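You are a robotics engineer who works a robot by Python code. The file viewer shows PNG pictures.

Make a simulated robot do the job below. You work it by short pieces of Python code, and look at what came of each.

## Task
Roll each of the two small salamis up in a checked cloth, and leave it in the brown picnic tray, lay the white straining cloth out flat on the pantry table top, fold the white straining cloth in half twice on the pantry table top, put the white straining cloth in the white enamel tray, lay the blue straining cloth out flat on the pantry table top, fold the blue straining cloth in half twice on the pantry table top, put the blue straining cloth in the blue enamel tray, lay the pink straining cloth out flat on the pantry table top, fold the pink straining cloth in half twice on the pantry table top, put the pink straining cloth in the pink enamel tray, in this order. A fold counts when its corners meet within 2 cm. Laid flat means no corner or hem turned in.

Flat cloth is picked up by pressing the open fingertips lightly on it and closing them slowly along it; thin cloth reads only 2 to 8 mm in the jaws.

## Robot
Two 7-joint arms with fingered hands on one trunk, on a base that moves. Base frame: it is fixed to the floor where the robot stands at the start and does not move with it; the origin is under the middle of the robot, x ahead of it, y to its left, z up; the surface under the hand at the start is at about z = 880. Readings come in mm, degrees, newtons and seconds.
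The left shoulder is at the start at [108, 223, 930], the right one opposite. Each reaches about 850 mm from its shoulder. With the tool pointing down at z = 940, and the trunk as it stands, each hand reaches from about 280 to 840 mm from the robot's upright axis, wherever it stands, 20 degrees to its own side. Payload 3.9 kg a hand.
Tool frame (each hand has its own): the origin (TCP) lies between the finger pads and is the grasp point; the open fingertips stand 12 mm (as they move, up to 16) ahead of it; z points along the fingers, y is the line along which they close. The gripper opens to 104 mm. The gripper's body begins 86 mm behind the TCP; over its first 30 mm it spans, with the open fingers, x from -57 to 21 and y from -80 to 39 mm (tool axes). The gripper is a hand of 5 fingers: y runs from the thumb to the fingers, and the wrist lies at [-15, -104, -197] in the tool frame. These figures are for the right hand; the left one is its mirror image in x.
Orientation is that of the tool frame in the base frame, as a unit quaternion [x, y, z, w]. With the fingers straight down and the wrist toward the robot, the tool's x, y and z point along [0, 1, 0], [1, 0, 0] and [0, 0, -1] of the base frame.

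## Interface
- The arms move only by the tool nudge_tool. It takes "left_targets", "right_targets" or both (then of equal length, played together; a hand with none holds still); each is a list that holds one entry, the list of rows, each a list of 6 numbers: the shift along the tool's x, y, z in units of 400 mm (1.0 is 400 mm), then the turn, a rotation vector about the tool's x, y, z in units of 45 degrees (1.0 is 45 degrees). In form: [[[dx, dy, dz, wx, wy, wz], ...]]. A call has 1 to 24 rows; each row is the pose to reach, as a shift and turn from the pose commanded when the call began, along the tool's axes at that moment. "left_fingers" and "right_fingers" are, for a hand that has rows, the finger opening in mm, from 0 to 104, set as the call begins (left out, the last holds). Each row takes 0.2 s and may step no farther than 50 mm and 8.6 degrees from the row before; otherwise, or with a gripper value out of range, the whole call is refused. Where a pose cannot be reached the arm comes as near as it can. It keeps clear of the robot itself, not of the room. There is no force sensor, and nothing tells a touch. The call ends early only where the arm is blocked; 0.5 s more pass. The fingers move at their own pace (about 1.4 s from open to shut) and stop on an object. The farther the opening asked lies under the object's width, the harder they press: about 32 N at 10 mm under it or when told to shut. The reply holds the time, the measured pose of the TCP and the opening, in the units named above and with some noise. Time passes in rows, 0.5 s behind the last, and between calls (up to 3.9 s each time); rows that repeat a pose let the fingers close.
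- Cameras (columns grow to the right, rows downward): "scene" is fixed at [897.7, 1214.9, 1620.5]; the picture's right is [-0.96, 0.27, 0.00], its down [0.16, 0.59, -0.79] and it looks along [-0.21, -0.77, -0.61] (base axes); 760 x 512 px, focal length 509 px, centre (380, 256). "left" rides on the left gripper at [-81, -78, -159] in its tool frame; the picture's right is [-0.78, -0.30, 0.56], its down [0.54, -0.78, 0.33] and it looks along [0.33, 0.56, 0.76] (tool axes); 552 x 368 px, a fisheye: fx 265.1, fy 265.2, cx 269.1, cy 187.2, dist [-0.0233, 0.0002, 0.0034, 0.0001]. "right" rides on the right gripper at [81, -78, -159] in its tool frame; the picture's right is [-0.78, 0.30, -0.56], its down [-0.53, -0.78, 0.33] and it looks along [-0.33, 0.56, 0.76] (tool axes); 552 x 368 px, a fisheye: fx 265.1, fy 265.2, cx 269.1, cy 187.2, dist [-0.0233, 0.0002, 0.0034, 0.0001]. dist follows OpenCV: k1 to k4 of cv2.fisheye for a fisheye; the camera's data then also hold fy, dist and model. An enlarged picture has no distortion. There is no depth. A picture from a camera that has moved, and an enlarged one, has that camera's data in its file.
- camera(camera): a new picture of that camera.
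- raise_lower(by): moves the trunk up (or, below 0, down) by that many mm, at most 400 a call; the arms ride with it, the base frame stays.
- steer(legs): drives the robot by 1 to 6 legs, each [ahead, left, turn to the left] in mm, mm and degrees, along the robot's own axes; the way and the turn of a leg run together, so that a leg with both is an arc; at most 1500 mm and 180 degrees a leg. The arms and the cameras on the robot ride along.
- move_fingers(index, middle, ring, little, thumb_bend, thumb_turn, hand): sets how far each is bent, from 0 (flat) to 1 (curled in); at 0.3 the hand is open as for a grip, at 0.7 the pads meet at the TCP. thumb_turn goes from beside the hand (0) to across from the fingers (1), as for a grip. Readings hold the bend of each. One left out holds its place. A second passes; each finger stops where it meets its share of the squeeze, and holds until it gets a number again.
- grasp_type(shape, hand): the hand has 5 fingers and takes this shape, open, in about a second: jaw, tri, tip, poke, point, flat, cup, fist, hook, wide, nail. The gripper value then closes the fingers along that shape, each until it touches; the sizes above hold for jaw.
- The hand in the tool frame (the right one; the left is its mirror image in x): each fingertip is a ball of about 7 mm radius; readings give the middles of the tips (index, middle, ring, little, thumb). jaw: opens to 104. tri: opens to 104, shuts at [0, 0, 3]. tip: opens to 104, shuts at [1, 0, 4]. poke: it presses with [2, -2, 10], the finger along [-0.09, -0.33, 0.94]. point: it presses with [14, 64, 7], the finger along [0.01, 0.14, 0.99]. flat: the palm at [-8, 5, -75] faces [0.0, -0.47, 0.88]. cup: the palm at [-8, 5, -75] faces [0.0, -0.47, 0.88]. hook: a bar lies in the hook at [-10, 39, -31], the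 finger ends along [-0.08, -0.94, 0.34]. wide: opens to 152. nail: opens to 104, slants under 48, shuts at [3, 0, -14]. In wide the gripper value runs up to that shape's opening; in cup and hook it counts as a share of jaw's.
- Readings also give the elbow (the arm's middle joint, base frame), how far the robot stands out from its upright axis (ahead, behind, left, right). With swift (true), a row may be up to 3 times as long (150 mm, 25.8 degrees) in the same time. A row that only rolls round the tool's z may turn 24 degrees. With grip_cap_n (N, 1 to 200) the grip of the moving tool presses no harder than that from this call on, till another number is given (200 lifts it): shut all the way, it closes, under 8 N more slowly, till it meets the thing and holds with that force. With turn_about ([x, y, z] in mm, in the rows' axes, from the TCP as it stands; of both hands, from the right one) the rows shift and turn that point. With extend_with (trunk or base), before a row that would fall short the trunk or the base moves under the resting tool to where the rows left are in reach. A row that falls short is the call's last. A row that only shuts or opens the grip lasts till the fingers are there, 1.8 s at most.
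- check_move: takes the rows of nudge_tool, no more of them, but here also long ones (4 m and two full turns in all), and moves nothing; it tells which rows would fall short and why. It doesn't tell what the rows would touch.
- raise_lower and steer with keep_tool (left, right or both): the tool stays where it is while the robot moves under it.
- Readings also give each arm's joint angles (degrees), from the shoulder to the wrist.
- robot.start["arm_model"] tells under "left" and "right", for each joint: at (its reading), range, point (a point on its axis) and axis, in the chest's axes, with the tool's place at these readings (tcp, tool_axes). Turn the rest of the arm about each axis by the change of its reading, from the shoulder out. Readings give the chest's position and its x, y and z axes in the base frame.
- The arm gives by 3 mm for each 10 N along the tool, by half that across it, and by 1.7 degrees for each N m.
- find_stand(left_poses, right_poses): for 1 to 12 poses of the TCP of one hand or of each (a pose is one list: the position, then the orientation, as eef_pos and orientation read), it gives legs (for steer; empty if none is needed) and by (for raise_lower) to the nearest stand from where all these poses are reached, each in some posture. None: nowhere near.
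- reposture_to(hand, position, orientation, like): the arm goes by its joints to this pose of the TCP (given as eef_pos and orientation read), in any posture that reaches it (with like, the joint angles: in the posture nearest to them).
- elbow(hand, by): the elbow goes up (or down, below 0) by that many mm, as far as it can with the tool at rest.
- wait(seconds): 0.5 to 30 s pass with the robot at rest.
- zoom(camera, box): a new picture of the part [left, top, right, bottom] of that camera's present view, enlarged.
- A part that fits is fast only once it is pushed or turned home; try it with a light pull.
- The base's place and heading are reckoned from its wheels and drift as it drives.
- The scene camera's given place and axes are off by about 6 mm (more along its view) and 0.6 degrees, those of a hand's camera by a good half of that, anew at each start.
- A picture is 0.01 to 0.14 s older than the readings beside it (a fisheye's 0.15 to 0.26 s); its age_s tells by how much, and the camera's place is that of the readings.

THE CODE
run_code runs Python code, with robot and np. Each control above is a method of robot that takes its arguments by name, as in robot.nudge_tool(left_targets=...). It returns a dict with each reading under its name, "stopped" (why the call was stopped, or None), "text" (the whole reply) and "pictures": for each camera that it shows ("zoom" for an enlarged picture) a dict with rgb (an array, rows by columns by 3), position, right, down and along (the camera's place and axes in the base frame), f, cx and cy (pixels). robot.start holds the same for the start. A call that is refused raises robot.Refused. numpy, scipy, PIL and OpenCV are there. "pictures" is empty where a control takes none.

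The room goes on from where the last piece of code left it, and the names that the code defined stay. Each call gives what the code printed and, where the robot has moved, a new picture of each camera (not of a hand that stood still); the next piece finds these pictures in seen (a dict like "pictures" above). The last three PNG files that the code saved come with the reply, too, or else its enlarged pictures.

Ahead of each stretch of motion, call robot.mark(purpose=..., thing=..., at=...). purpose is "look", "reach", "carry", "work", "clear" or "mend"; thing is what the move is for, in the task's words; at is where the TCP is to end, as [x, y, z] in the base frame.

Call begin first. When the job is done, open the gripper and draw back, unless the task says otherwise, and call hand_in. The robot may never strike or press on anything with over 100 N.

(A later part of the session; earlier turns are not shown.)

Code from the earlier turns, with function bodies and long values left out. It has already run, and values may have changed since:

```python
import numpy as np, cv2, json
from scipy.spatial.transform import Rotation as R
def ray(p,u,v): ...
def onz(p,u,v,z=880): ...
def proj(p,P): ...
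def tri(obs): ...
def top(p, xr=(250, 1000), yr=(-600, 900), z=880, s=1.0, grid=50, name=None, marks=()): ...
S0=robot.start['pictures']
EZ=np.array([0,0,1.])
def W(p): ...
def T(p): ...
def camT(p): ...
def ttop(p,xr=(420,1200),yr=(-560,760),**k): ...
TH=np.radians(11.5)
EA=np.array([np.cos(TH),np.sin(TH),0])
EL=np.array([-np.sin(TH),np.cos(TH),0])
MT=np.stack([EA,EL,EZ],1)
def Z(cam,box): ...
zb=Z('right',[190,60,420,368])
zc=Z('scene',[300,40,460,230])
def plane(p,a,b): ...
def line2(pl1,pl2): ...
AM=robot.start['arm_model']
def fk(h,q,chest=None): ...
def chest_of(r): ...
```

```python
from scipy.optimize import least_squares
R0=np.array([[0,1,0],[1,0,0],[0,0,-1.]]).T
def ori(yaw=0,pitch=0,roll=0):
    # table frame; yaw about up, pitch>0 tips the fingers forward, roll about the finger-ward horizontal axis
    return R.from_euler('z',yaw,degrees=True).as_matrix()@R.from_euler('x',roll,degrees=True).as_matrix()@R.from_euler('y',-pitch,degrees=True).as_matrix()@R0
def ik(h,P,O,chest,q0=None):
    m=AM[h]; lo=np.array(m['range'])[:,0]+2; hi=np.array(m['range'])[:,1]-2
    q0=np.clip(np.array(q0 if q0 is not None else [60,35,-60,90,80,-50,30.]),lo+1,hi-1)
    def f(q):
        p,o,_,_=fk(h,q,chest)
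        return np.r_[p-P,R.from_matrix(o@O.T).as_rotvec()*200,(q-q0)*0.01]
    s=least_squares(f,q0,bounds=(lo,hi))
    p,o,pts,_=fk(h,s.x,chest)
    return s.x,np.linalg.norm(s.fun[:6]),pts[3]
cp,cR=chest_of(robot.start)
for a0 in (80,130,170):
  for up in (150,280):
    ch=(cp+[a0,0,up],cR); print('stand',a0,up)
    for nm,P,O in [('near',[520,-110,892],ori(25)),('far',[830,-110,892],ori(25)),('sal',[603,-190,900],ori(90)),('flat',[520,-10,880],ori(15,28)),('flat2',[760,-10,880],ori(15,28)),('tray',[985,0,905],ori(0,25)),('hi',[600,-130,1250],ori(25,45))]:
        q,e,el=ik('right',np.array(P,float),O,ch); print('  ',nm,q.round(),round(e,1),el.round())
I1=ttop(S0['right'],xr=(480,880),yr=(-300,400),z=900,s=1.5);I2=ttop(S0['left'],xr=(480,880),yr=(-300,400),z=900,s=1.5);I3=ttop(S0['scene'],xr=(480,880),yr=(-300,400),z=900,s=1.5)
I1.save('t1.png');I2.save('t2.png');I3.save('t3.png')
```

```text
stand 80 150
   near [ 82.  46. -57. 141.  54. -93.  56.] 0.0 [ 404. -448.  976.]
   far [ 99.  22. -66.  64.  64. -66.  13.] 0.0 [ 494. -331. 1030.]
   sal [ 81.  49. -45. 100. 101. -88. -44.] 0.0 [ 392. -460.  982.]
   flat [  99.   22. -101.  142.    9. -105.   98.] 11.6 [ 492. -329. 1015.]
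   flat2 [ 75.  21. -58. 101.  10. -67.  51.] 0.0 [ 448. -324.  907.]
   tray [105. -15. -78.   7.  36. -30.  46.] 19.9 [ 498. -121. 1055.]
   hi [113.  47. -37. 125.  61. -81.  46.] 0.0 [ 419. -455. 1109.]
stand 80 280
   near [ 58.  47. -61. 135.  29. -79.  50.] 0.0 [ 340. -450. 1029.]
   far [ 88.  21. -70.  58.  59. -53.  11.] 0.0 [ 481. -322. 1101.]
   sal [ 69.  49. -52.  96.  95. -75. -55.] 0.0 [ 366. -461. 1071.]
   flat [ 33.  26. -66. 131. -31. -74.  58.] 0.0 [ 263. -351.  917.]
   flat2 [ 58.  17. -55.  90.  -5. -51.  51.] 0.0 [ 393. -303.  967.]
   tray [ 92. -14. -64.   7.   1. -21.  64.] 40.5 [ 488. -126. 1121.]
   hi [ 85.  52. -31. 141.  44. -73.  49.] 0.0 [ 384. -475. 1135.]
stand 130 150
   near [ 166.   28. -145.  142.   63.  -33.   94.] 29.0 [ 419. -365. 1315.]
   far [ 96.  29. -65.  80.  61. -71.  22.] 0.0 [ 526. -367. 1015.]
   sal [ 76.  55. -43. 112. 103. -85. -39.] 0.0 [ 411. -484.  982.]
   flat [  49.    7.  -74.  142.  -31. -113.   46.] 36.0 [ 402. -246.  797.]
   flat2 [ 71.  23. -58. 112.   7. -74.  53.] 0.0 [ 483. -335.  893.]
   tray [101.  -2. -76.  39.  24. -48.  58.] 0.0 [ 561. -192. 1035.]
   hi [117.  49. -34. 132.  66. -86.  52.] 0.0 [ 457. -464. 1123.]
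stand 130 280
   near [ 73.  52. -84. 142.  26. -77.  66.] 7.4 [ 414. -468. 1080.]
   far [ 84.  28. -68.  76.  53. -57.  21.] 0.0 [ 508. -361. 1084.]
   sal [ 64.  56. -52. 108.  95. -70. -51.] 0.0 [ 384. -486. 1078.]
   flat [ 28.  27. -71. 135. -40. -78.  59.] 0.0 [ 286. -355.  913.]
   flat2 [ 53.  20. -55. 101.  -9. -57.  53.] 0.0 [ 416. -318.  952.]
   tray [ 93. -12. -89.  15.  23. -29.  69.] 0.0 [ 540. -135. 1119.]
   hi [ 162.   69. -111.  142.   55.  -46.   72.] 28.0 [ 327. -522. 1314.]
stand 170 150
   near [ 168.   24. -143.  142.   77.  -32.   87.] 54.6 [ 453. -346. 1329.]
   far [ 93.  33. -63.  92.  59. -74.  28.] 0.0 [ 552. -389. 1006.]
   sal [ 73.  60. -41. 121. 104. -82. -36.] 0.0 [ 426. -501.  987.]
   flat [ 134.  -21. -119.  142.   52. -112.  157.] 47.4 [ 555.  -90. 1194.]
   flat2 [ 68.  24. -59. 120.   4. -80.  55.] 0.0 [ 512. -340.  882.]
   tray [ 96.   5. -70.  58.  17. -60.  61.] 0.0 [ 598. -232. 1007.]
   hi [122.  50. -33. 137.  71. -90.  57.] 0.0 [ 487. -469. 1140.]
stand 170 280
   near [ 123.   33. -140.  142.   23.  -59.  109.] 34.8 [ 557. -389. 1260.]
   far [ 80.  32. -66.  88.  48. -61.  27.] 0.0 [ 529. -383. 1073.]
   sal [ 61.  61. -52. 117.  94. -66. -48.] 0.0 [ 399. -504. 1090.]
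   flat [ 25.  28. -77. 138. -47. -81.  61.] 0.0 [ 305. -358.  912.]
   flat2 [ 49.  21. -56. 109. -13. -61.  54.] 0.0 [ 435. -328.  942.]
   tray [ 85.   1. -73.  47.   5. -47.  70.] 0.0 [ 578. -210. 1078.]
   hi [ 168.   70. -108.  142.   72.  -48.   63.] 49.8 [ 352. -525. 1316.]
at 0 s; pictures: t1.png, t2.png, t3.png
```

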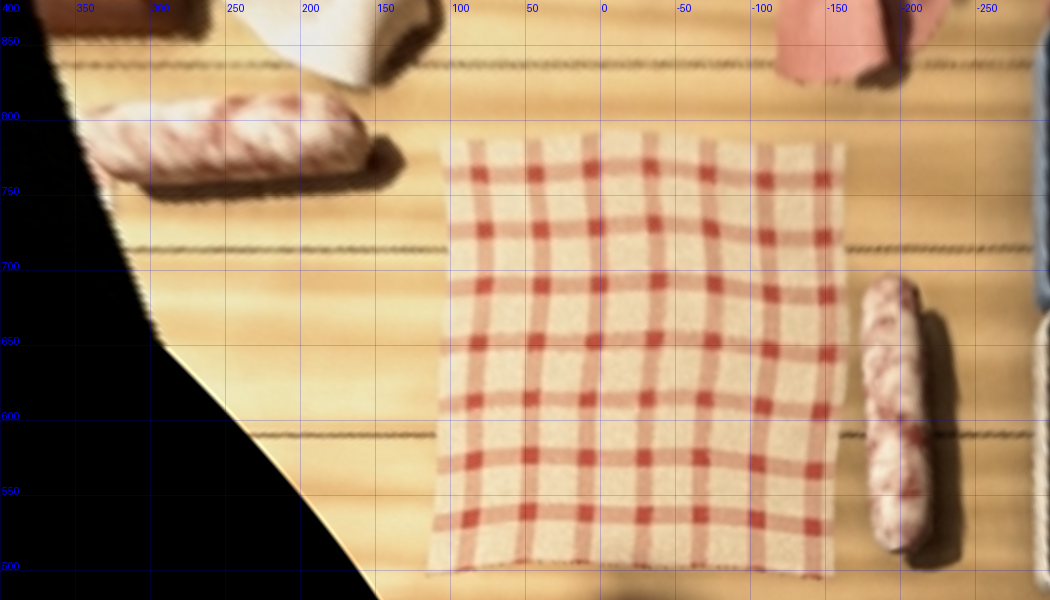

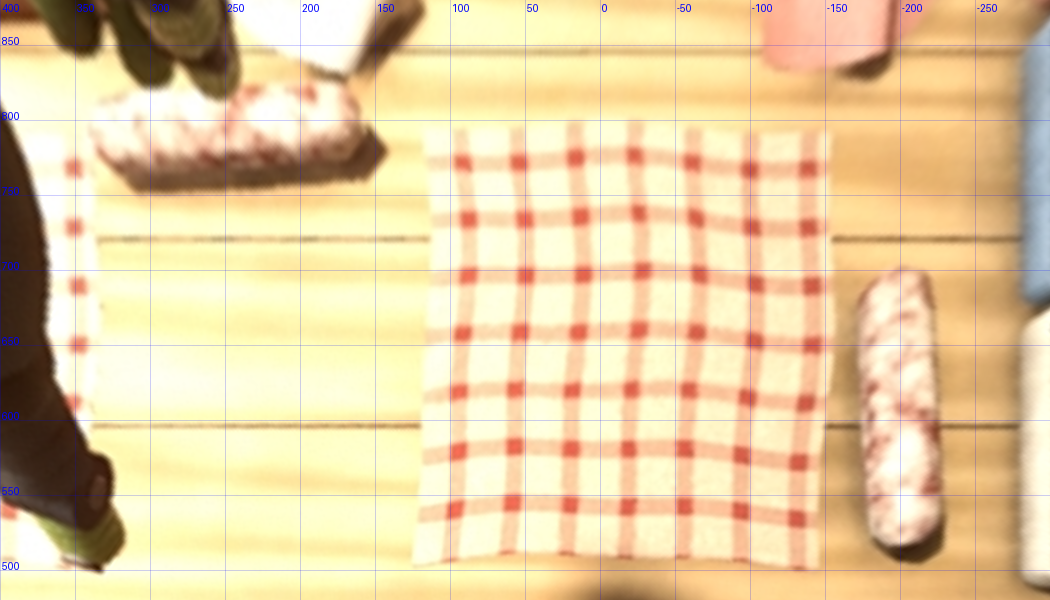

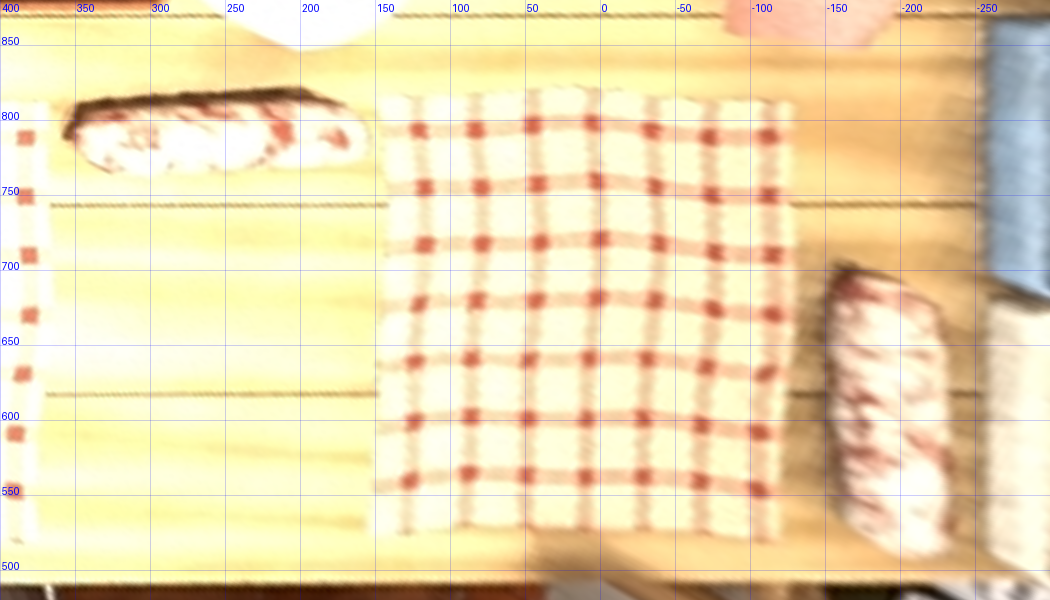

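```python
from scipy.spatial.transform import Slerp
last=robot.start; LOG=[]; PICS=[]; cmd={}
def meas(h,r=None):
    r=r or last
    return T(r[h+'_eef_pos']), MT.T@R.from_quat(r[h+'_orientation']).as_matrix()
def sync(*hs):
    for h in hs or ('left','right'): cmd[h]=meas(h)
def ypr(O):
    e=R.from_matrix(O@R0.T).as_euler('ZXY',degrees=True); return np.array([e[0],-e[2],e[1]]).round(1)
def tips(h,r=None):
    r=r or last; P,O=meas(h,r); return P+np.array(r[h+'_fingertips'])@O.T
def note(r):
    global last
    last=r; LOG.append(r)
    for k,p in (r.get('pictures') or {}).items(): PICS.append((k,p,r))
    if r.get('stopped'): print('STOPPED:',r['stopped'])
    return r
def show(*hs):
    for h in hs or ('left','right'):
        P,O=meas(h); print(h,'P',P.round(1),'ypr',ypr(O),'err',(P-cmd[h][0]).round(1),'w',last[h+'_gripper_width'],'elb',T(last[h+'_elbow']).round(),'q',np.round(last[h+'_joint angles']).astype(int).tolist())
def rows_of(h,poses):
    Pc,Oc=cmd[h]
    return [[*map(float,Oc.T@(P-Pc)/400),*map(float,np.degrees(R.from_matrix(Oc.T@O).as_rotvec())/45)] for P,O in poses]
def plan(wps,step=40,rot=8,ease=True,blend=25,nmin=1):
    # wps: {hand:[(P,O),...]} equal lengths; returns rows along a blended path
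    hs=list(wps); K=len(wps[hs[0]]); dense={}; N=60
    for h in hs:
        pts=[cmd[h]]+[(np.array(p,float),o) for p,o in wps[h]]
        Ps=np.array([p for p,o in pts]); sl=Slerp(np.arange(K+1),R.from_matrix([o for p,o in pts]))
        dense[h]=(Ps,sl)
    u=np.linspace(0,K,K*N+1)
    def at(h,u): 
        Ps,sl=dense[h]; return np.stack([np.interp(u,np.arange(K+1),Ps[:,i]) for i in range(3)],-1),sl(np.clip(u,0,K))
    cost=np.full(len(u)-1,1e-6)
    for h in hs:
        P,O=at(h,u); cost=np.maximum(cost,np.maximum(np.linalg.norm(np.diff(P,axis=0),axis=1)/step,np.degrees((O[:-1].inv()*O[1:]).magnitude())/rot))
    s=np.r_[0,np.cumsum(cost)]; L=s[-1]
    if ease and L>2:
        n=max(int(np.ceil(L+1.0)),nmin); w=np.ones(n); w[0]=0.6; w[-1]=0.4
    else:
        n=max(int(np.ceil(L-1e-3)),nmin); w=np.ones(n)
    sk=np.cumsum(w)/w.sum()*L
    out={}
    for h in hs:
        uk=np.interp(sk,s,u); P,O=at(h,uk)
        if blend and K>1:
            b=np.minimum(blend/step,np.minimum(sk,L-sk))
            P=np.mean([at(h,np.interp(sk+b*f,s,u))[0] for f in np.linspace(-1,1,7)],0)
        out[h]=list(zip(P,O.as_matrix()))
    return out
def play(rows,lf=None,rf=None,**kw):
    hs=list(rows); n=len(rows[hs[0]]); nc=int(np.ceil(n/24)); per=int(np.ceil(n/nc))
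    for i in range(0,n,per):
        a={h+'_targets':[rows_of(h,rows[h][i:i+per])] for h in hs}
        if i==0:
            if lf is not None: a['left_fingers']=float(lf)
            if rf is not None: a['right_fingers']=float(rf)
        r=note(robot.nudge_tool(**a,**kw))
        for h in hs: cmd[h]=rows[h][min(i+per,n)-1]
        if r['stopped']:
            print(r['text'][:600]); raise RuntimeError('stopped')
    return r
def chk(rows):
    hs=list(rows); n=len(rows[hs[0]]); idx=np.unique(np.linspace(0,n-1,min(n,24)).round().astype(int))
    return robot.check_move(**{h+'_targets':[rows_of(h,[rows[h][i] for i in idx])] for h in hs})['text']
def go(L=None,Rr=None,lf=None,rf=None,step=40,rot=8,ease=True,blend=25,nmin=1,**kw):
    w={}
    if L: w['left']=L
    if Rr: w['right']=Rr
    return play(plan(w,step,rot,ease,blend,nmin),lf,rf,**kw)
def mark(purpose,thing,at): robot.mark(purpose=purpose,thing=thing,at=[float(round(x)) for x in W(at)])
def pic(c):
    r=robot.camera(camera=c); p=r['pictures'][c]; PICS.append((c,p,last)); return p
for k,p in S0.items(): PICS.append((k,p,robot.start))
sync()
mark('reach','first small salami',[600,-198,901])
r=note(robot.raise_lower(by=250,keep_tool='both')); print(r['text']); show(); sync()
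rw=plan({'right':[([598,-198,1010],ori(92)),([598,-198,975],ori(92))]}); print(len(rw['right']),chk(rw))
```

```text
t: 4.2
left_eef_pos: [466.6, 291.8, 1184.2]
left_orientation: [0.707, 0.707, -0.002, 0.0]
left_gripper_width: 103.6
left_shape: jaw
left_bend: [0.3, 0.3, 0.3, 0.3, 0.3, 0.97]
left_fingertips: [[-6.3, 57.5, 3.7], [10.8, 58.6, 4.4], [28.4, 59.3, 0.1], [43.1, 57.1, -19.3], [-0.2, -59.5, 2.0]]
left_joint angles: [123.4, 63.8, -97.2, 109.5, 84.4, -80.1, 46.3]
left_elbow: [151.5, 510.4, 1294.8]
right_eef_pos: [480.7, -138.7, 1211.2]
right_orientation: [0.708, 0.707, -0.002, -0.002]
right_gripper_width: 103.8
right_shape: jaw
right_bend: [0.3, 0.3, 0.3, 0.3, 0.3, 0.97]
right_fingertips: [[6.0, 58.4, 2.8], [-10.7, 58.2, 4.3], [-28.1, 59.2, 0.5], [-42.2, 56.6, -19.5], [0.1, -59.0, 1.5]]
right_joint angles: [120.8, 40.1, -91.1, 104.7, 83.4, -86.0, 64.9]
right_elbow: [243.1, -418.6, 1340.9]
trunk travel left (down, up): [-325.0, 66.0]
robot x, y, heading: [-1.7, -2.3, -0.3]
stands out: [556.0, 352.0, 579.0, 482.0]
chest position: [-23.3, 3.0, 1209.3]
chest axes: [[0.9998, 0.0, -0.0186], [0.0, 1.0, -0.0007], [0.0186, 0.0007, 0.9998]]
left P [ 515.4  192.9 1184.2] ypr [-11.5  -0.2  -0.2] err [ 0.3  0.3 -0.9] w 103.6 elb [ 250.  470. 1295.] q [123, 64, -97, 110, 84, -80, 46]
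right P [ 443.4 -231.8 1211.2] ypr [-11.6  -0.3  -0. ] err [-0.8 -1.6 -1. ] w 103.8 elb [ 155. -459. 1341.] q [121, 40, -91, 105, 83, -86, 65]
15 right hand would fall short: row 13, 14, 15 (row 13: the arm is stretched; short by 4.0 mm and 1.0 degrees; the last pose is in reach with the trunk moved by -100.0 mm; with extend_with the robot looks for a place from which the rows are in reach)
right fingertips at the last pose, as now bent (base frame): [[606.0, -20.0, 974.0], [622.0, -15.0, 973.0], [638.0, -11.0, 978.0], [653.0, -9.0, 997.0], [639.0, -132.0, 975.0]]
at 4 s; pictures: scene
```

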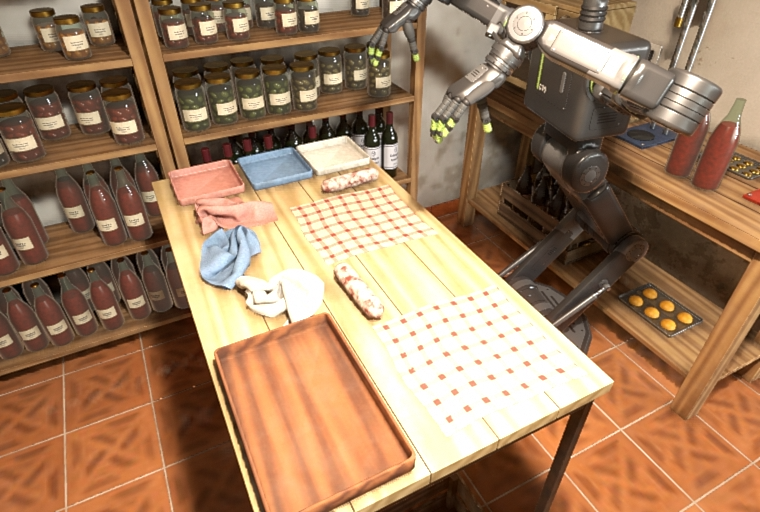

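```python
mark('reach','first small salami',[600,-198,901])
r=note(robot.steer(legs=[[202,15,11.8]])); sync(); show()
def base(): 
    x,y,hd=last['robot x, y, heading']; return np.r_[T([x,y,0])[:2],hd-np.degrees(TH)].round(1)
print(base(), r['stands out'], list(r['pictures']))
rw=plan({'right':[([598,-198,1010],ori(92)),([598,-198,975],ori(92))]}); print(len(rw['right']),chk(rw))
```

```text
left P [ 676.   288.  1184.2] ypr [ 0.2 -0.2 -0.1] err [0. 0. 0.] w 104.0 elb [ 361.  502. 1292.] q [124, 64, -97, 110, 84, -80, 46]
right P [ 692.4 -142.3 1209.9] ypr [ 0.1 -0.3 -0.1] err [0. 0. 0.] w 103.5 elb [ 456. -422. 1342.] q [121, 40, -91, 104, 83, -86, 65]
[208.9  -4.8   0. ] [558.0, 351.0, 579.0, 481.0] []
14 every row is in reach
right fingertips at the last pose, as now bent (base frame): [[603.0, -21.0, 975.0], [620.0, -16.0, 974.0], [636.0, -12.0, 978.0], [651.0, -11.0, 997.0], [637.0, -134.0, 975.0]]
at 6 s; pictures: scene, right, left
```

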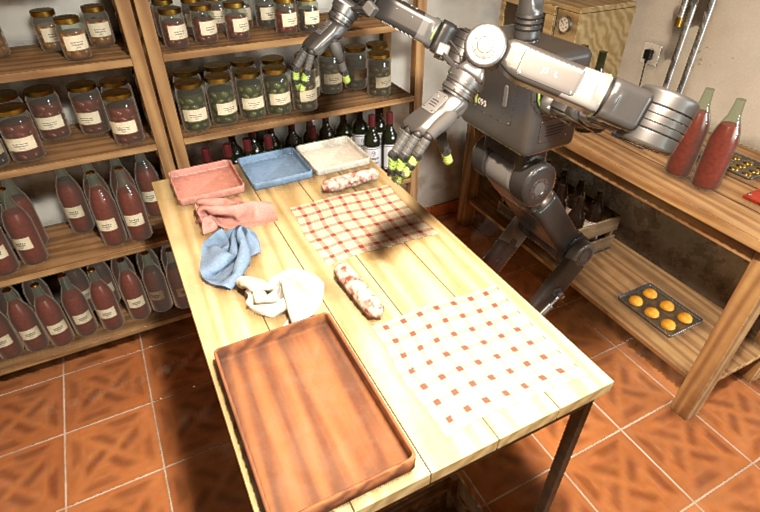

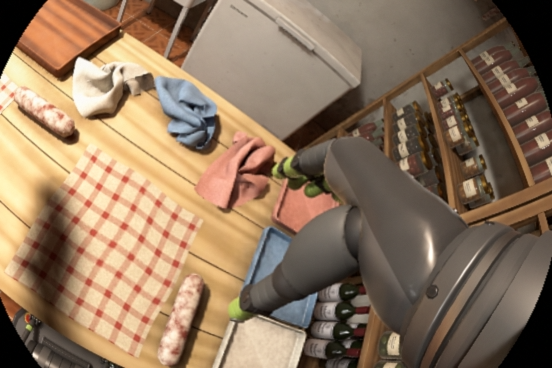

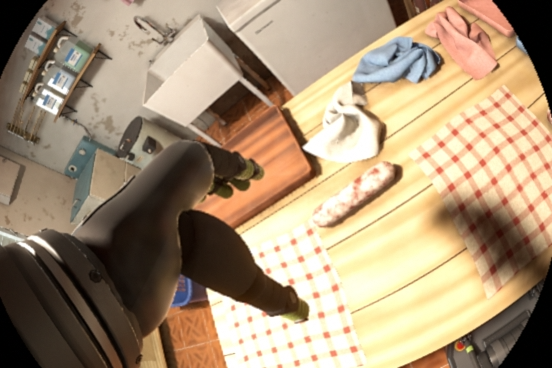

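```python
for k,p in seen.items(): PICS.append((k,p,last))
mark('reach','first small salami',[598,-198,901])
go(Rr=[([598,-198,990],ori(92))],rf=78); show('right'); print(last['right_fingertips'])
p=pic('right'); ttop(p,xr=(450,850),yr=(-350,150),z=900,s=1.6,name='t1.png')
```

```text
right P [ 595.9 -200.2  990.9] ypr [91.9  0.2 -0.1] err [-2.1 -2.2  0.9] w 79.3 elb [ 392. -511. 1197.] q [88, 63, -90, 110, 116, -63, -52]
[[6.2, 45.7, 3.8], [-11.4, 45.8, 3.6], [-26.6, 46.7, -0.3], [-42.2, 46.5, -13.3], [0.2, -46.3, 1.9]]
at 10 s; pictures: scene, right, t1.png
```

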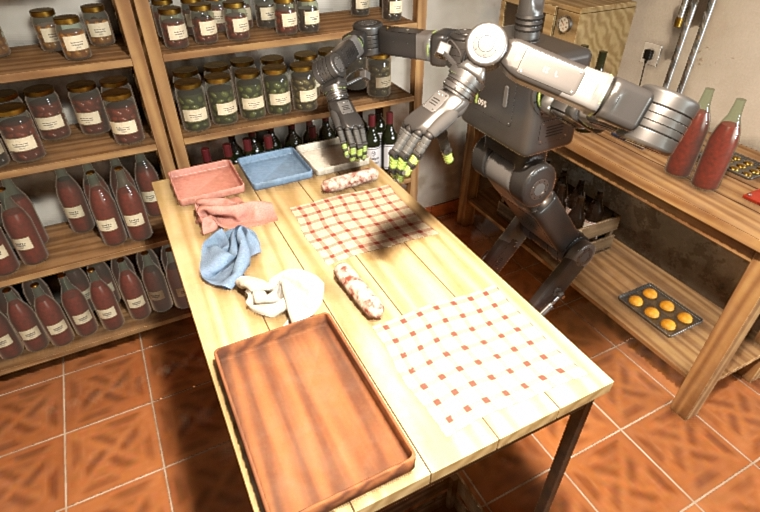

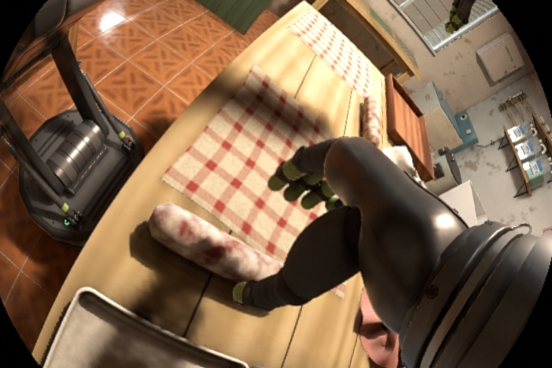

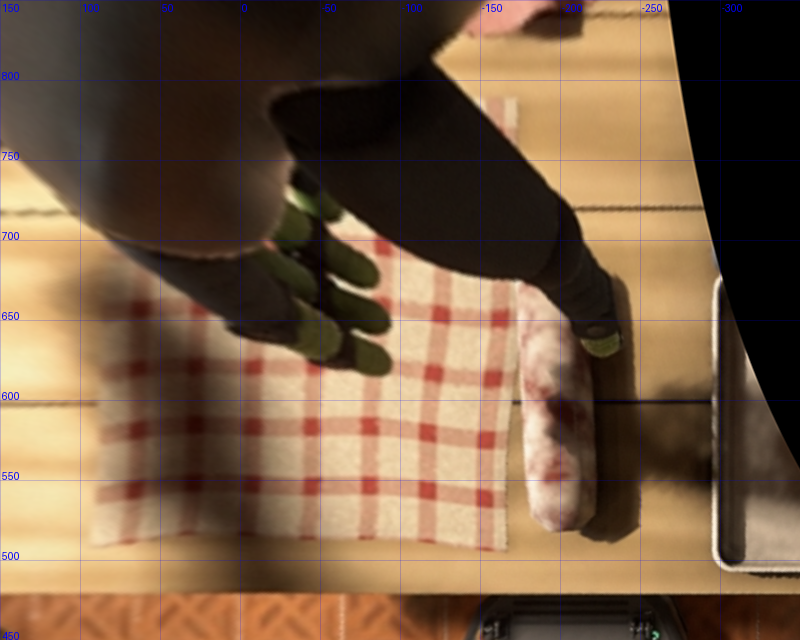

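```python
print(T(onz(p,163,178,881)).round(),T(onz(p,253,66,881)).round())
p1=[q for k,q,_ in PICS if k=='right'][1]; p2=[q for k,q,_ in PICS if k=='left'][1]
print([T(onz(p1,*uv,881)).round() for uv in [(5,272),(88,143),(204,221),(139,357)]])
print([T(onz(p2,*uv,881)).round() for uv in [(487,297),(408,152),(504,85)]])
go(Rr=[([605,-197,899],ori(92))]); show('right')
go(Rr=[cmd['right']],rf=20,grip_cap_n=15); show('right'); print(last['right_fingertips'],last['t'])
```

```text
[ 507. -156.  881.] [510. 113. 881.]
[array([511., 121., 881.]), array([807., 118., 881.]), array([ 807., -168.,  881.]), array([ 508., -161.,  881.])]
[array([516., 126., 881.]), array([816., 118., 881.]), array([ 809., -161.,  881.])]
right P [ 602.7 -197.6  900.8] ypr [91.9  0.2 -0.1] err [-2.3 -0.6  1.8] w 79.3 elb [ 404. -503. 1167.] q [78, 60, -93, 105, 112, -54, -60]
right P [ 602.5 -197.1  900.4] ypr [91.9  0.2 -0.1] err [-2.5 -0.1  1.4] w 36.1 elb [ 402. -501. 1168.] q [78, 60, -93, 105, 112, -54, -59]
[[5.2, 23.4, 4.3], [-12.3, 22.8, 3.5], [-28.0, 23.1, 0.1], [-42.4, 20.7, -12.0], [1.0, -29.0, 3.0]] 12.8
at 13 s; pictures: scene, right
```

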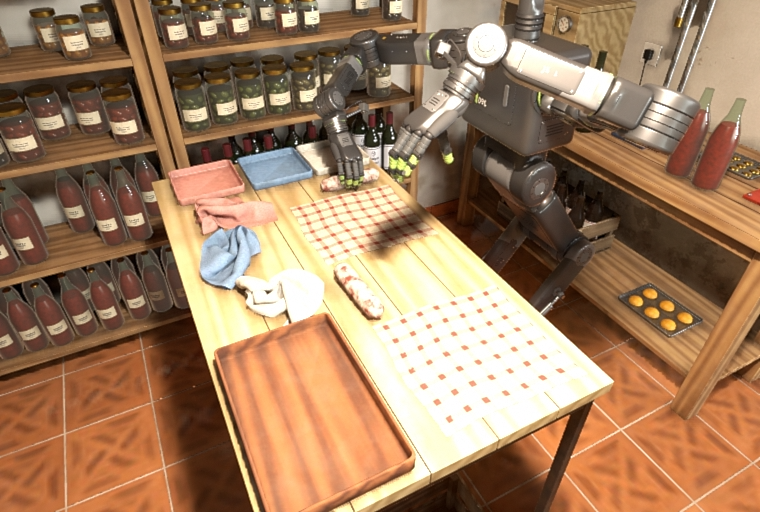

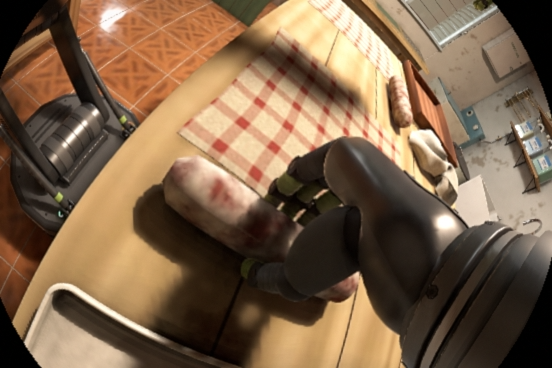

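```python
sync('right')
mark('carry','first small salami',[631,-15,903])
go(Rr=[([603,-190,950],ori(88)),([628,-30,950],ori(4)),([631,-15,925],ori(0)),([631,-15,903],ori(0))],step=35); show('right'); print(last['right_fingertips'])
p=pic('right'); ttop(p,xr=(450,850),yr=(-250,250),z=881,s=1.6,name='t1.png')
z=Z('scene',[280,170,450,280])
```

```text
right P [631.  -14.6 903.7] ypr [ 0.3 -0.2 -0.1] err [-0.   0.4  0.7] w 34.1 elb [ 528. -334. 1131.] q [77, 22, -96, 114, 37, -88, 96]
[[7.5, 23.2, 4.1], [-10.6, 22.5, 3.7], [-27.3, 23.6, 0.1], [-42.7, 20.5, -13.5], [-1.2, -29.1, 2.3]]
at 16 s; pictures: scene, right, t1.png
```

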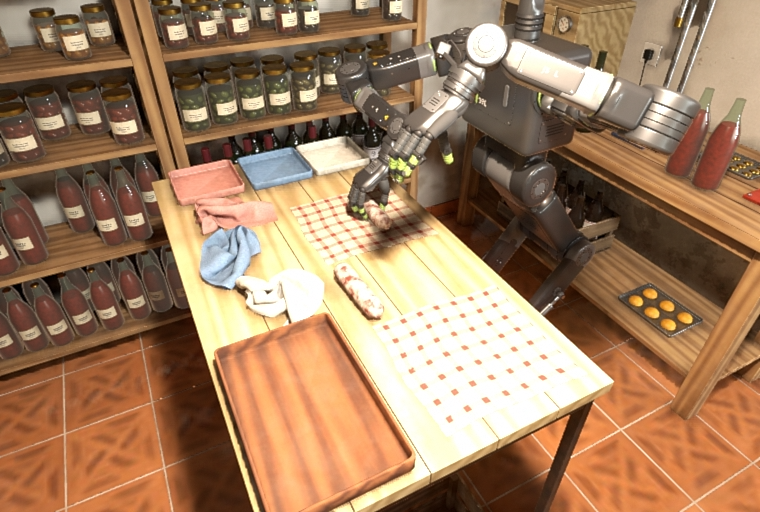

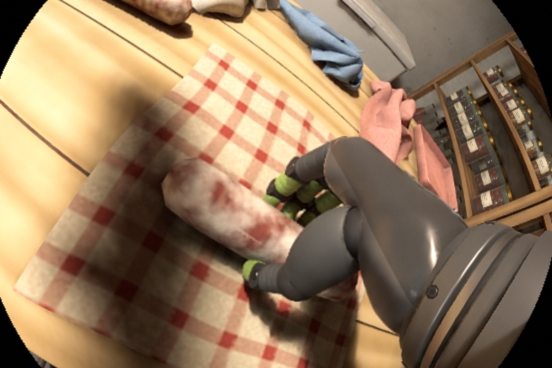

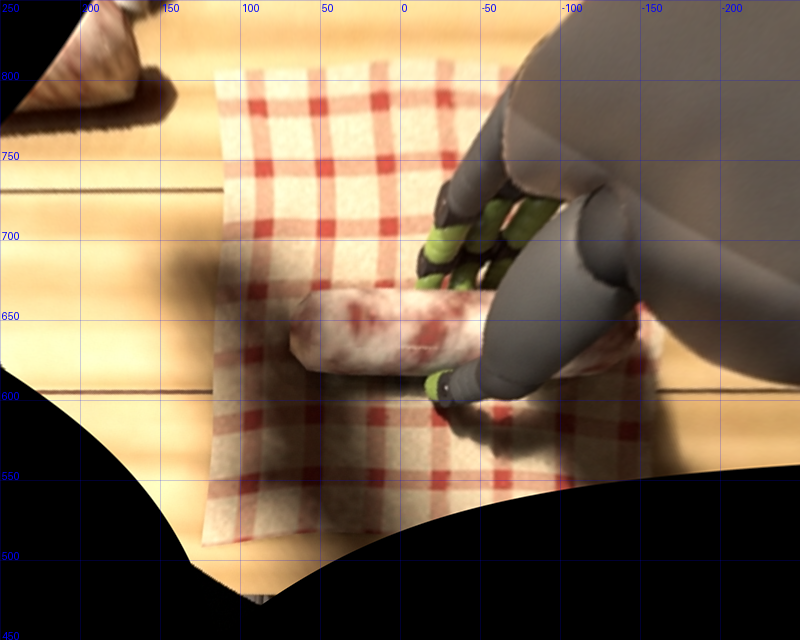

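```python
mark('clear','first small salami',[631,-15,960])
go(Rr=[cmd['right']],rf=62); show('right')
mark('reach','near hem of the checked cloth',[538,-128,935])
sync('left')
go(L=[([640,250,1120],ori(-5)),([545,105,990],ori(-15)),([538,92,935],ori(-15))],Rr=[([631,-15,965],ori(0)),([550,-118,965],ori(15)),([538,-128,935],ori(15))],lf=32); show()
pl=pic('left');pr=pic('right');ps=pic('scene')
ttop(pr,xr=(450,850),yr=(-250,250),z=881,s=1.6,name='t1.png');ttop(pl,xr=(450,850),yr=(-250,250),z=881,s=1.6,name='t2.png')
```

```text
right P [629.8 -16.2 903.2] ypr [ 0.3 -0.3 -0.1] err [-1.2 -1.2  0.2] w 63.5 elb [ 526. -333. 1133.] q [77, 22, -96, 114, 37, -88, 96]
left P [538.   91.6 936.1] ypr [-14.9  -0.2  -0. ] err [-0.  -0.4  1.1] w 32.6 elb [ 478.  427. 1210.] q [93, 42, -111, 142, 36, -77, 95]
right P [ 538.3 -130.   936. ] ypr [14.9 -0.2 -0.1] err [ 0.3 -2.   1. ] w 63.5 elb [ 441. -470. 1160.] q [78, 52, -97, 144, 35, -80, 83]
at 22 s; pictures: scene, right, left, t1.png, t2.png
```

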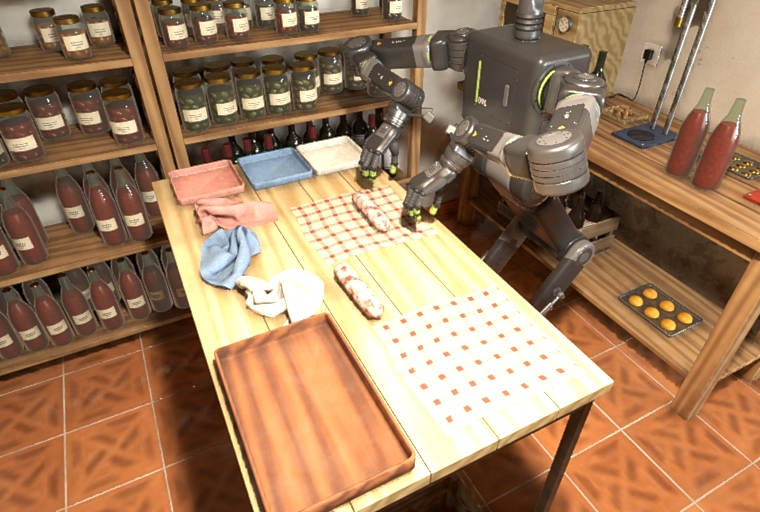

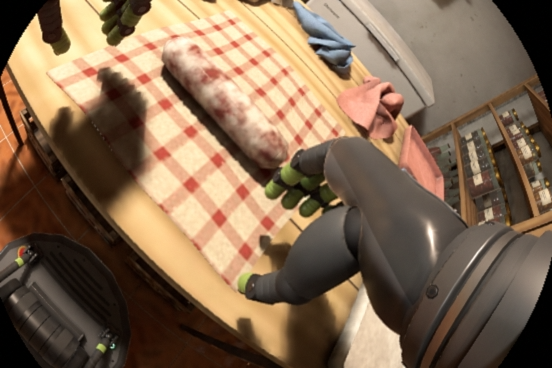

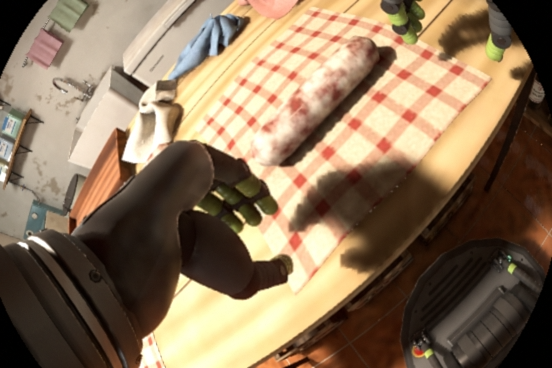

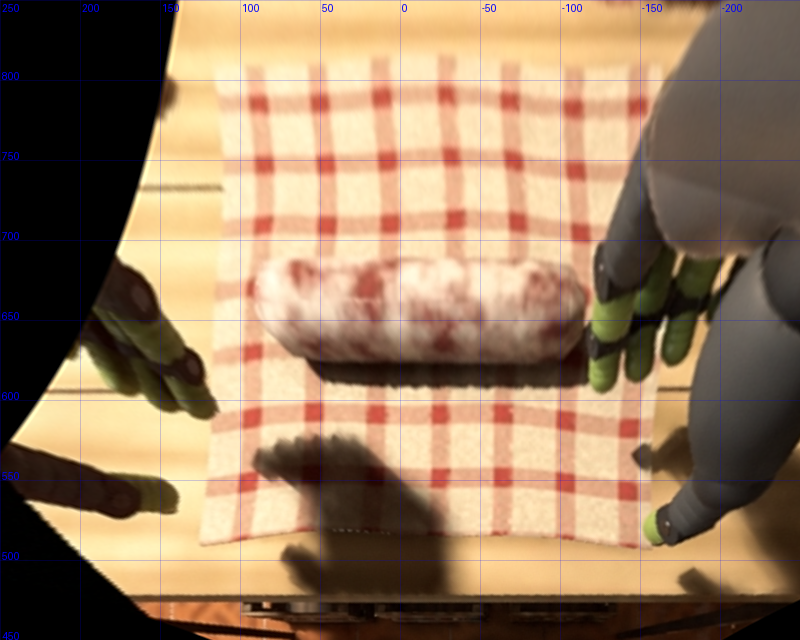

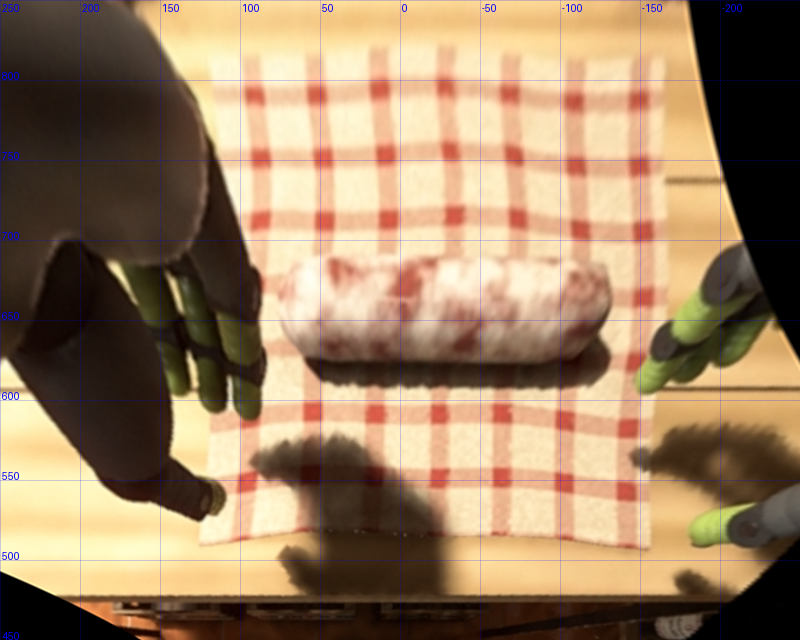

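```python
def checks(p,xr=(490,830),yr=(-180,140),s=2):
    im=np.array(ttop(p,xr=xr,yr=yr,z=881,s=s,grid=0)).astype(np.float32)
    g=(im[...,1]+8)/(im[...,0]+8); g=cv2.GaussianBlur(g,(0,0),3*s/2)
    t=-(cv2.GaussianBlur(g,(0,0),3.5*s)-cv2.GaussianBlur(g,(0,0),9*s))
    mx=cv2.dilate(t,np.ones((25*s,25*s)))
    out=[]
    for v,u in zip(*np.where((t==mx)&(t>0.06))):
        if min(v,u)<8*s or v>t.shape[0]-8*s or u>t.shape[1]-8*s: continue
        w=np.clip(t[v-7*s:v+7*s+1,u-7*s:u+7*s+1]-0.5*t[v,u],0,None); vv,uu=np.mgrid[-7*s:7*s+1,-7*s:7*s+1]
        v2=v+(w*vv).sum()/w.sum(); u2=u+(w*uu).sum()/w.sum()
        P=np.array([xr[1]-(v2+.5)/s,yr[1]-(u2+.5)/s,881]); out.append((P,proj(camT(p),P)))
    return out
ref=np.array([c[0] for c in checks(p1)]); print(len(ref))
views=[(k,q,r) for k,q,r in PICS]
obs=[]
for i,(k,q,r) in enumerate(views):
    cs=checks(q); m=[]
    for P,uv in cs:
        d=np.linalg.norm(ref-P,axis=1); j=d.argmin()
        if d[j]<13: m.append((j,uv,P-ref[j]))
    if len(m)>5:
        med=np.median([x[2] for x in m],0); m=[x for x in m if np.linalg.norm(x[2]-med)<4.5]
        print(i,k,r['t'],len(cs),len(m),med.round(1)); obs+=[(i,j,uv) for j,uv,_ in m]
def corr(p,c):
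    q=dict(p); B=np.stack([p['right'],p['down'],p['along']],1); B2=B@R.from_rotvec(np.radians(c[3:])).as_matrix()
    q['position']=np.array(p['position'])+B@c[:3]; q['right'],q['down'],q['along']=B2.T; return q
KI={'left':0,'right':1,'scene':2}
def res(x):
    C=x[:18].reshape(3,6); zt=x[18]; dr=x[19:22]; Pp=np.c_[x[22:].reshape(-1,2),np.full(len(ref),zt)]; out=[]
    for i in sorted(set(o[0] for o in obs)):
        k,q,r=views[i]; oo=[o for o in obs if o[0]==i]; P=Pp[[o[1] for o in oo]]
        if k!='scene' and r['t']<1: P=P@R.from_euler('z',dr[2],degrees=True).as_matrix().T+[dr[0],dr[1],0]
        out.append(((proj(camT(corr(q,C[KI[k]])),P)-np.array([o[2] for o in oo]))/0.7).ravel())
    pri=np.r_[(C[:2]/[2,2,2,.25,.25,.25]).ravel(),C[2]/[5,5,8,.5,.5,.5],(zt-881)/6,dr/[5,5,.5]]
    return np.r_[np.concatenate(out),pri*2,(x[22:]-ref[:,:2].ravel())*0.01]
sol=least_squares(res,np.r_[np.zeros(18),881,0,0,0,ref[:,:2].ravel()],loss='soft_l1')
print(sol.x[:18].reshape(3,6).round(2),sol.x[18:22].round(2),np.median(np.abs(sol.fun))*0.7)
```

```text
51
0 scene 0.0 50 49 [-3.5  9.1  0. ]
1 right 0.0 52 50 [-8.   1.3  0. ]
2 left 0.0 57 51 [-2.7  1.2  0. ]
3 scene 6.5 49 49 [-3.5  9.1  0. ]
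4 right 6.5 51 51 [0. 0. 0.]
5 left 6.5 46 43 [2.7 4.5 0. ]
6 right 9.8 36 30 [-1.8 -0.2  0. ]
7 right 16.2 41 30 [-1.1  1.3  0. ]
8 left 21.5 60 38 [1.7 2.  0. ]
9 right 21.5 53 39 [-0.1  1.3  0. ]
10 scene 21.5 52 44 [-3.5  9.1  0. ]
[[ 0.88 -2.05 -1.25 -0.58  0.36  0.06]
 [-0.2   1.05  0.07  0.02 -0.    0.01]
 [-0.6  -0.8   7.34  0.1  -0.23 -0.14]] [ 8.7966e+02 -6.9200e+00  1.1000e+00 -8.0000e-02] 0.13008736336217908
at 22 s; pictures: none, as the robot has not moved
```

```python
CAL={k:sol.x[:18].reshape(3,6)[i] for k,i in KI.items()}; ZT=879.5
SC={'d':np.zeros(3),'yaw':0.0}
def fix(p,k):
    q=corr(p,CAL[k])
    if k=='scene':
        Rz=R.from_euler('z',SC['yaw'],degrees=True).as_matrix(); c=W([750,0,880])
        q['position']=Rz@(q['position']-c)+c+W(SC['d'])
        for a in ('right','down','along'): q[a]=Rz@q[a]
    return q
def pic(c):
    p=robot.camera(camera=c)['pictures'][c]; PICS.append((c,p,last)); return fix(p,c)
def Z(c,box): return fix(robot.zoom(camera=c,box=[float(b) for b in box])['pictures']['zoom'],c)
def at(p,u,v,z=880): return T(onz(p,u,v,z))
def triT(*o):
    X,e=tri(o); return T(X).round(1),e
def zoomat(c,P,half):
    p=pic(c); u,v=proj(camT(p),P); H,Wd=p['rgb'].shape[:2]; hw=half*(Wd/H if c=='scene' else 1)
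    u=min(max(u,hw),Wd-hw); v=min(max(v,half),H-half)
    return Z(c,[u-hw,v-half,u+hw,v+half])
print(triT((fix(PICS[9][1],'right'),178,51),(fix(PICS[8][1],'left'),266,148)),triT((fix(PICS[9][1],'right'),270,150),(fix(PICS[8][1],'left'),363,50)))
sync()
go(L=[([538,92,888.5],ori(-15,2.5))],Rr=[([537,-128,888.5],ori(15,2.5))],rf=32,step=14); show()
print(tips('left').round(1),tips('right').round(1))
```

```text
(array([632.1,  52.8, 903.3]), [0.2, 0.2]) (array([624.1, -93.3, 908.5]), [0.7, 0.7])
left P [537.7  92.  892.1] ypr [-15.1   2.8   0. ] err [-0.3  0.   3.6] w 33.6 elb [ 475.  419. 1175.] q [85, 42, -117, 140, 22, -76, 98]
right P [ 537.1 -125.3  892.8] ypr [15.3  2.8 -0.2] err [0.1 2.7 4.3] w 32.0 elb [ 430. -469. 1129.] q [70, 51, -101, 141, 21, -78, 85]
[[559.2  80.6 888.4]
 [563.5  96.7 889.2]
 [567.5 111.1 893.7]
 [574.1 126.6 905.1]
 [516.3  99.  888.8]] [[ 557.5 -113.   890. ]
 [ 562.3 -130.1  889.6]
 [ 567.4 -145.8  893.8]
 [ 572.4 -159.5  905.5]
 [ 516.2 -132.   889. ]]
at 23 s; pictures: scene, right, left
```

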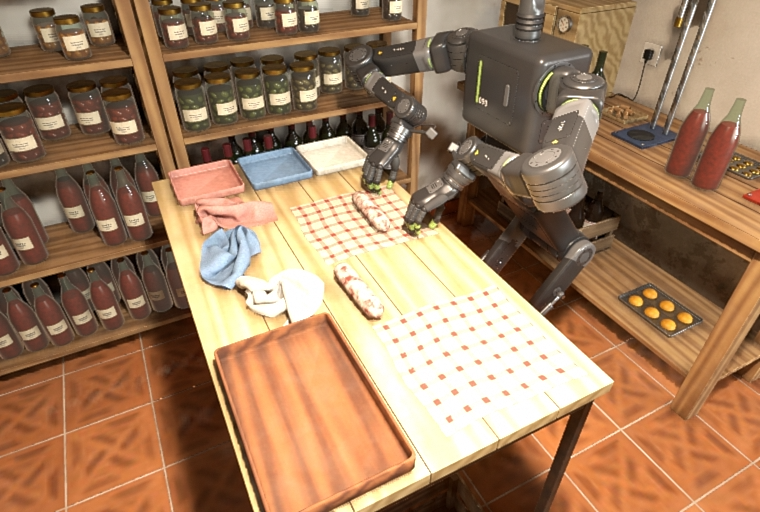

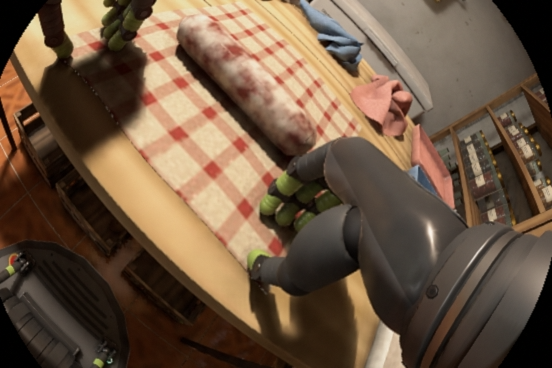

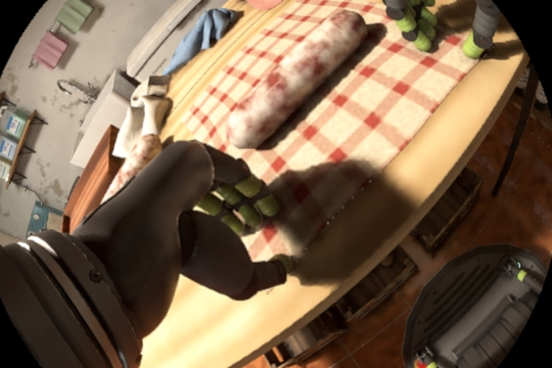

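```python
mark('work','near hem of the checked cloth',[548,-125,890])
t0=last['t']
go(L=[([548,89,890],ori(-15,2.5))],Rr=[([547,-125,890],ori(15,2.5))],lf=0,rf=0,nmin=4,grip_cap_n=7); show(); print(last['t']-t0)
print(tips('left').round(1),tips('right').round(1))
z1=zoomat('right',meas('right')[0],60); z2=zoomat('left',meas('left')[0],60); z3=zoomat('scene',[560,-20,890],45)
```

```text
left P [546.   88.5 893.2] ypr [-15.1   2.8  -0.1] err [-2.  -0.5  3.2] w 0.1 elb [ 478.  419. 1176.] q [86, 41, -116, 138, 24, -75, 98]
right P [ 544.7 -123.2  892.6] ypr [15.4  2.8 -0.2] err [-2.3  1.8  2.6] w 0.0 elb [ 436. -467. 1132.] q [72, 50, -102, 140, 22, -76, 85]
1.3999999999999986
[[550.2  81.8 889. ]
 [554.2  97.7 889.5]
 [558.3 113.  892.6]
 [562.3 127.5 905.2]
 [534.3  91.5 889.2]] [[ 547.9 -115.1  887.5]
 [ 553.1 -132.4  888.8]
 [ 556.8 -149.1  891.6]
 [ 562.5 -161.8  905.1]
 [ 535.1 -126.   888.9]]
at 25 s; pictures: scene, right, left, 039_zoom.png, 041_zoom.png, 043_zoom.png
```

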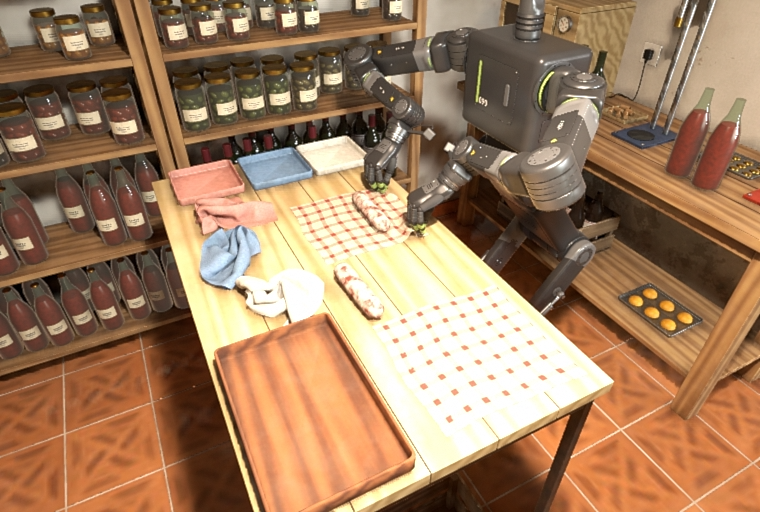

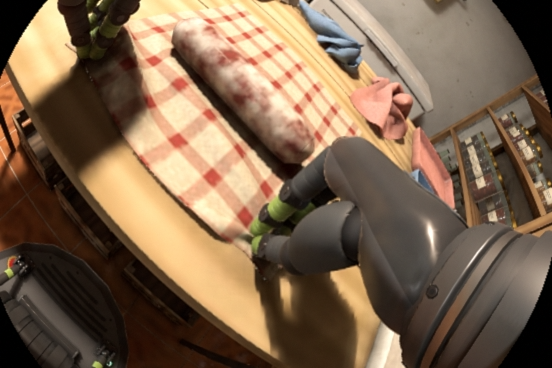

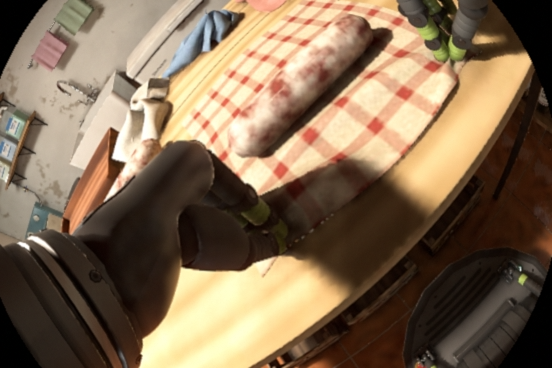

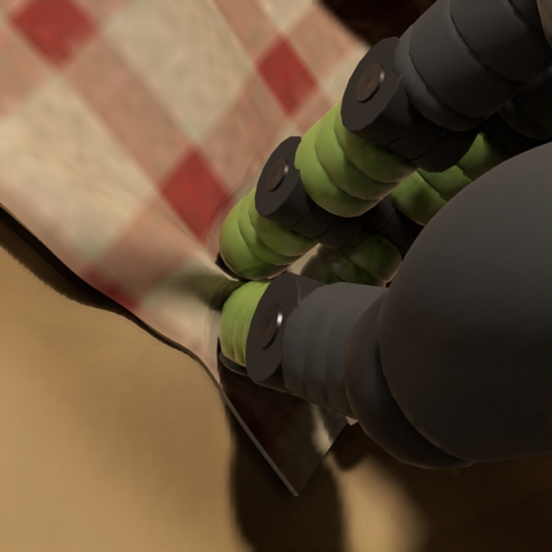

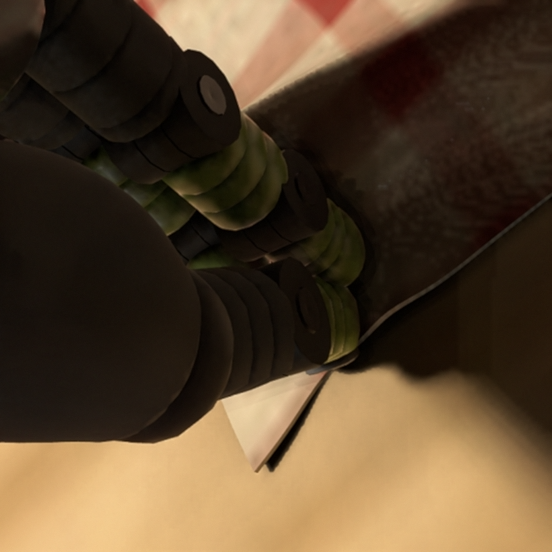

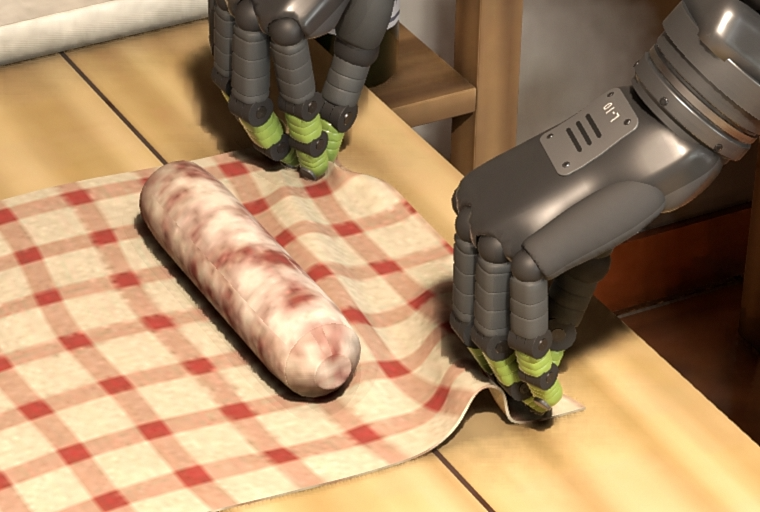

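```python
mark('work','near hem of the checked cloth',[548,-125,915])
go(L=[([548,89,915],ori(-15,2.5))],Rr=[([547,-125,915],ori(15,2.5))],step=12); show()
z1=zoomat('right',meas('right')[0],70); z2=zoomat('left',meas('left')[0],70); z3=zoomat('scene',[560,-20,890],45)
```

```text
left P [546.9  89.2 915.1] ypr [-15.1   2.8   0. ] err [-1.1  0.2  0.1] w 0.0 elb [ 480.  421. 1192.] q [89, 42, -115, 140, 28, -76, 97]
right P [ 546.7 -124.1  914.8] ypr [15.3  2.8 -0.2] err [-0.3  0.9 -0.2] w 0.0 elb [ 440. -469. 1144.] q [74, 51, -99, 142, 26, -78, 84]
at 29 s; pictures: scene, right, left, 047_zoom.png, 049_zoom.png, 051_zoom.png
```

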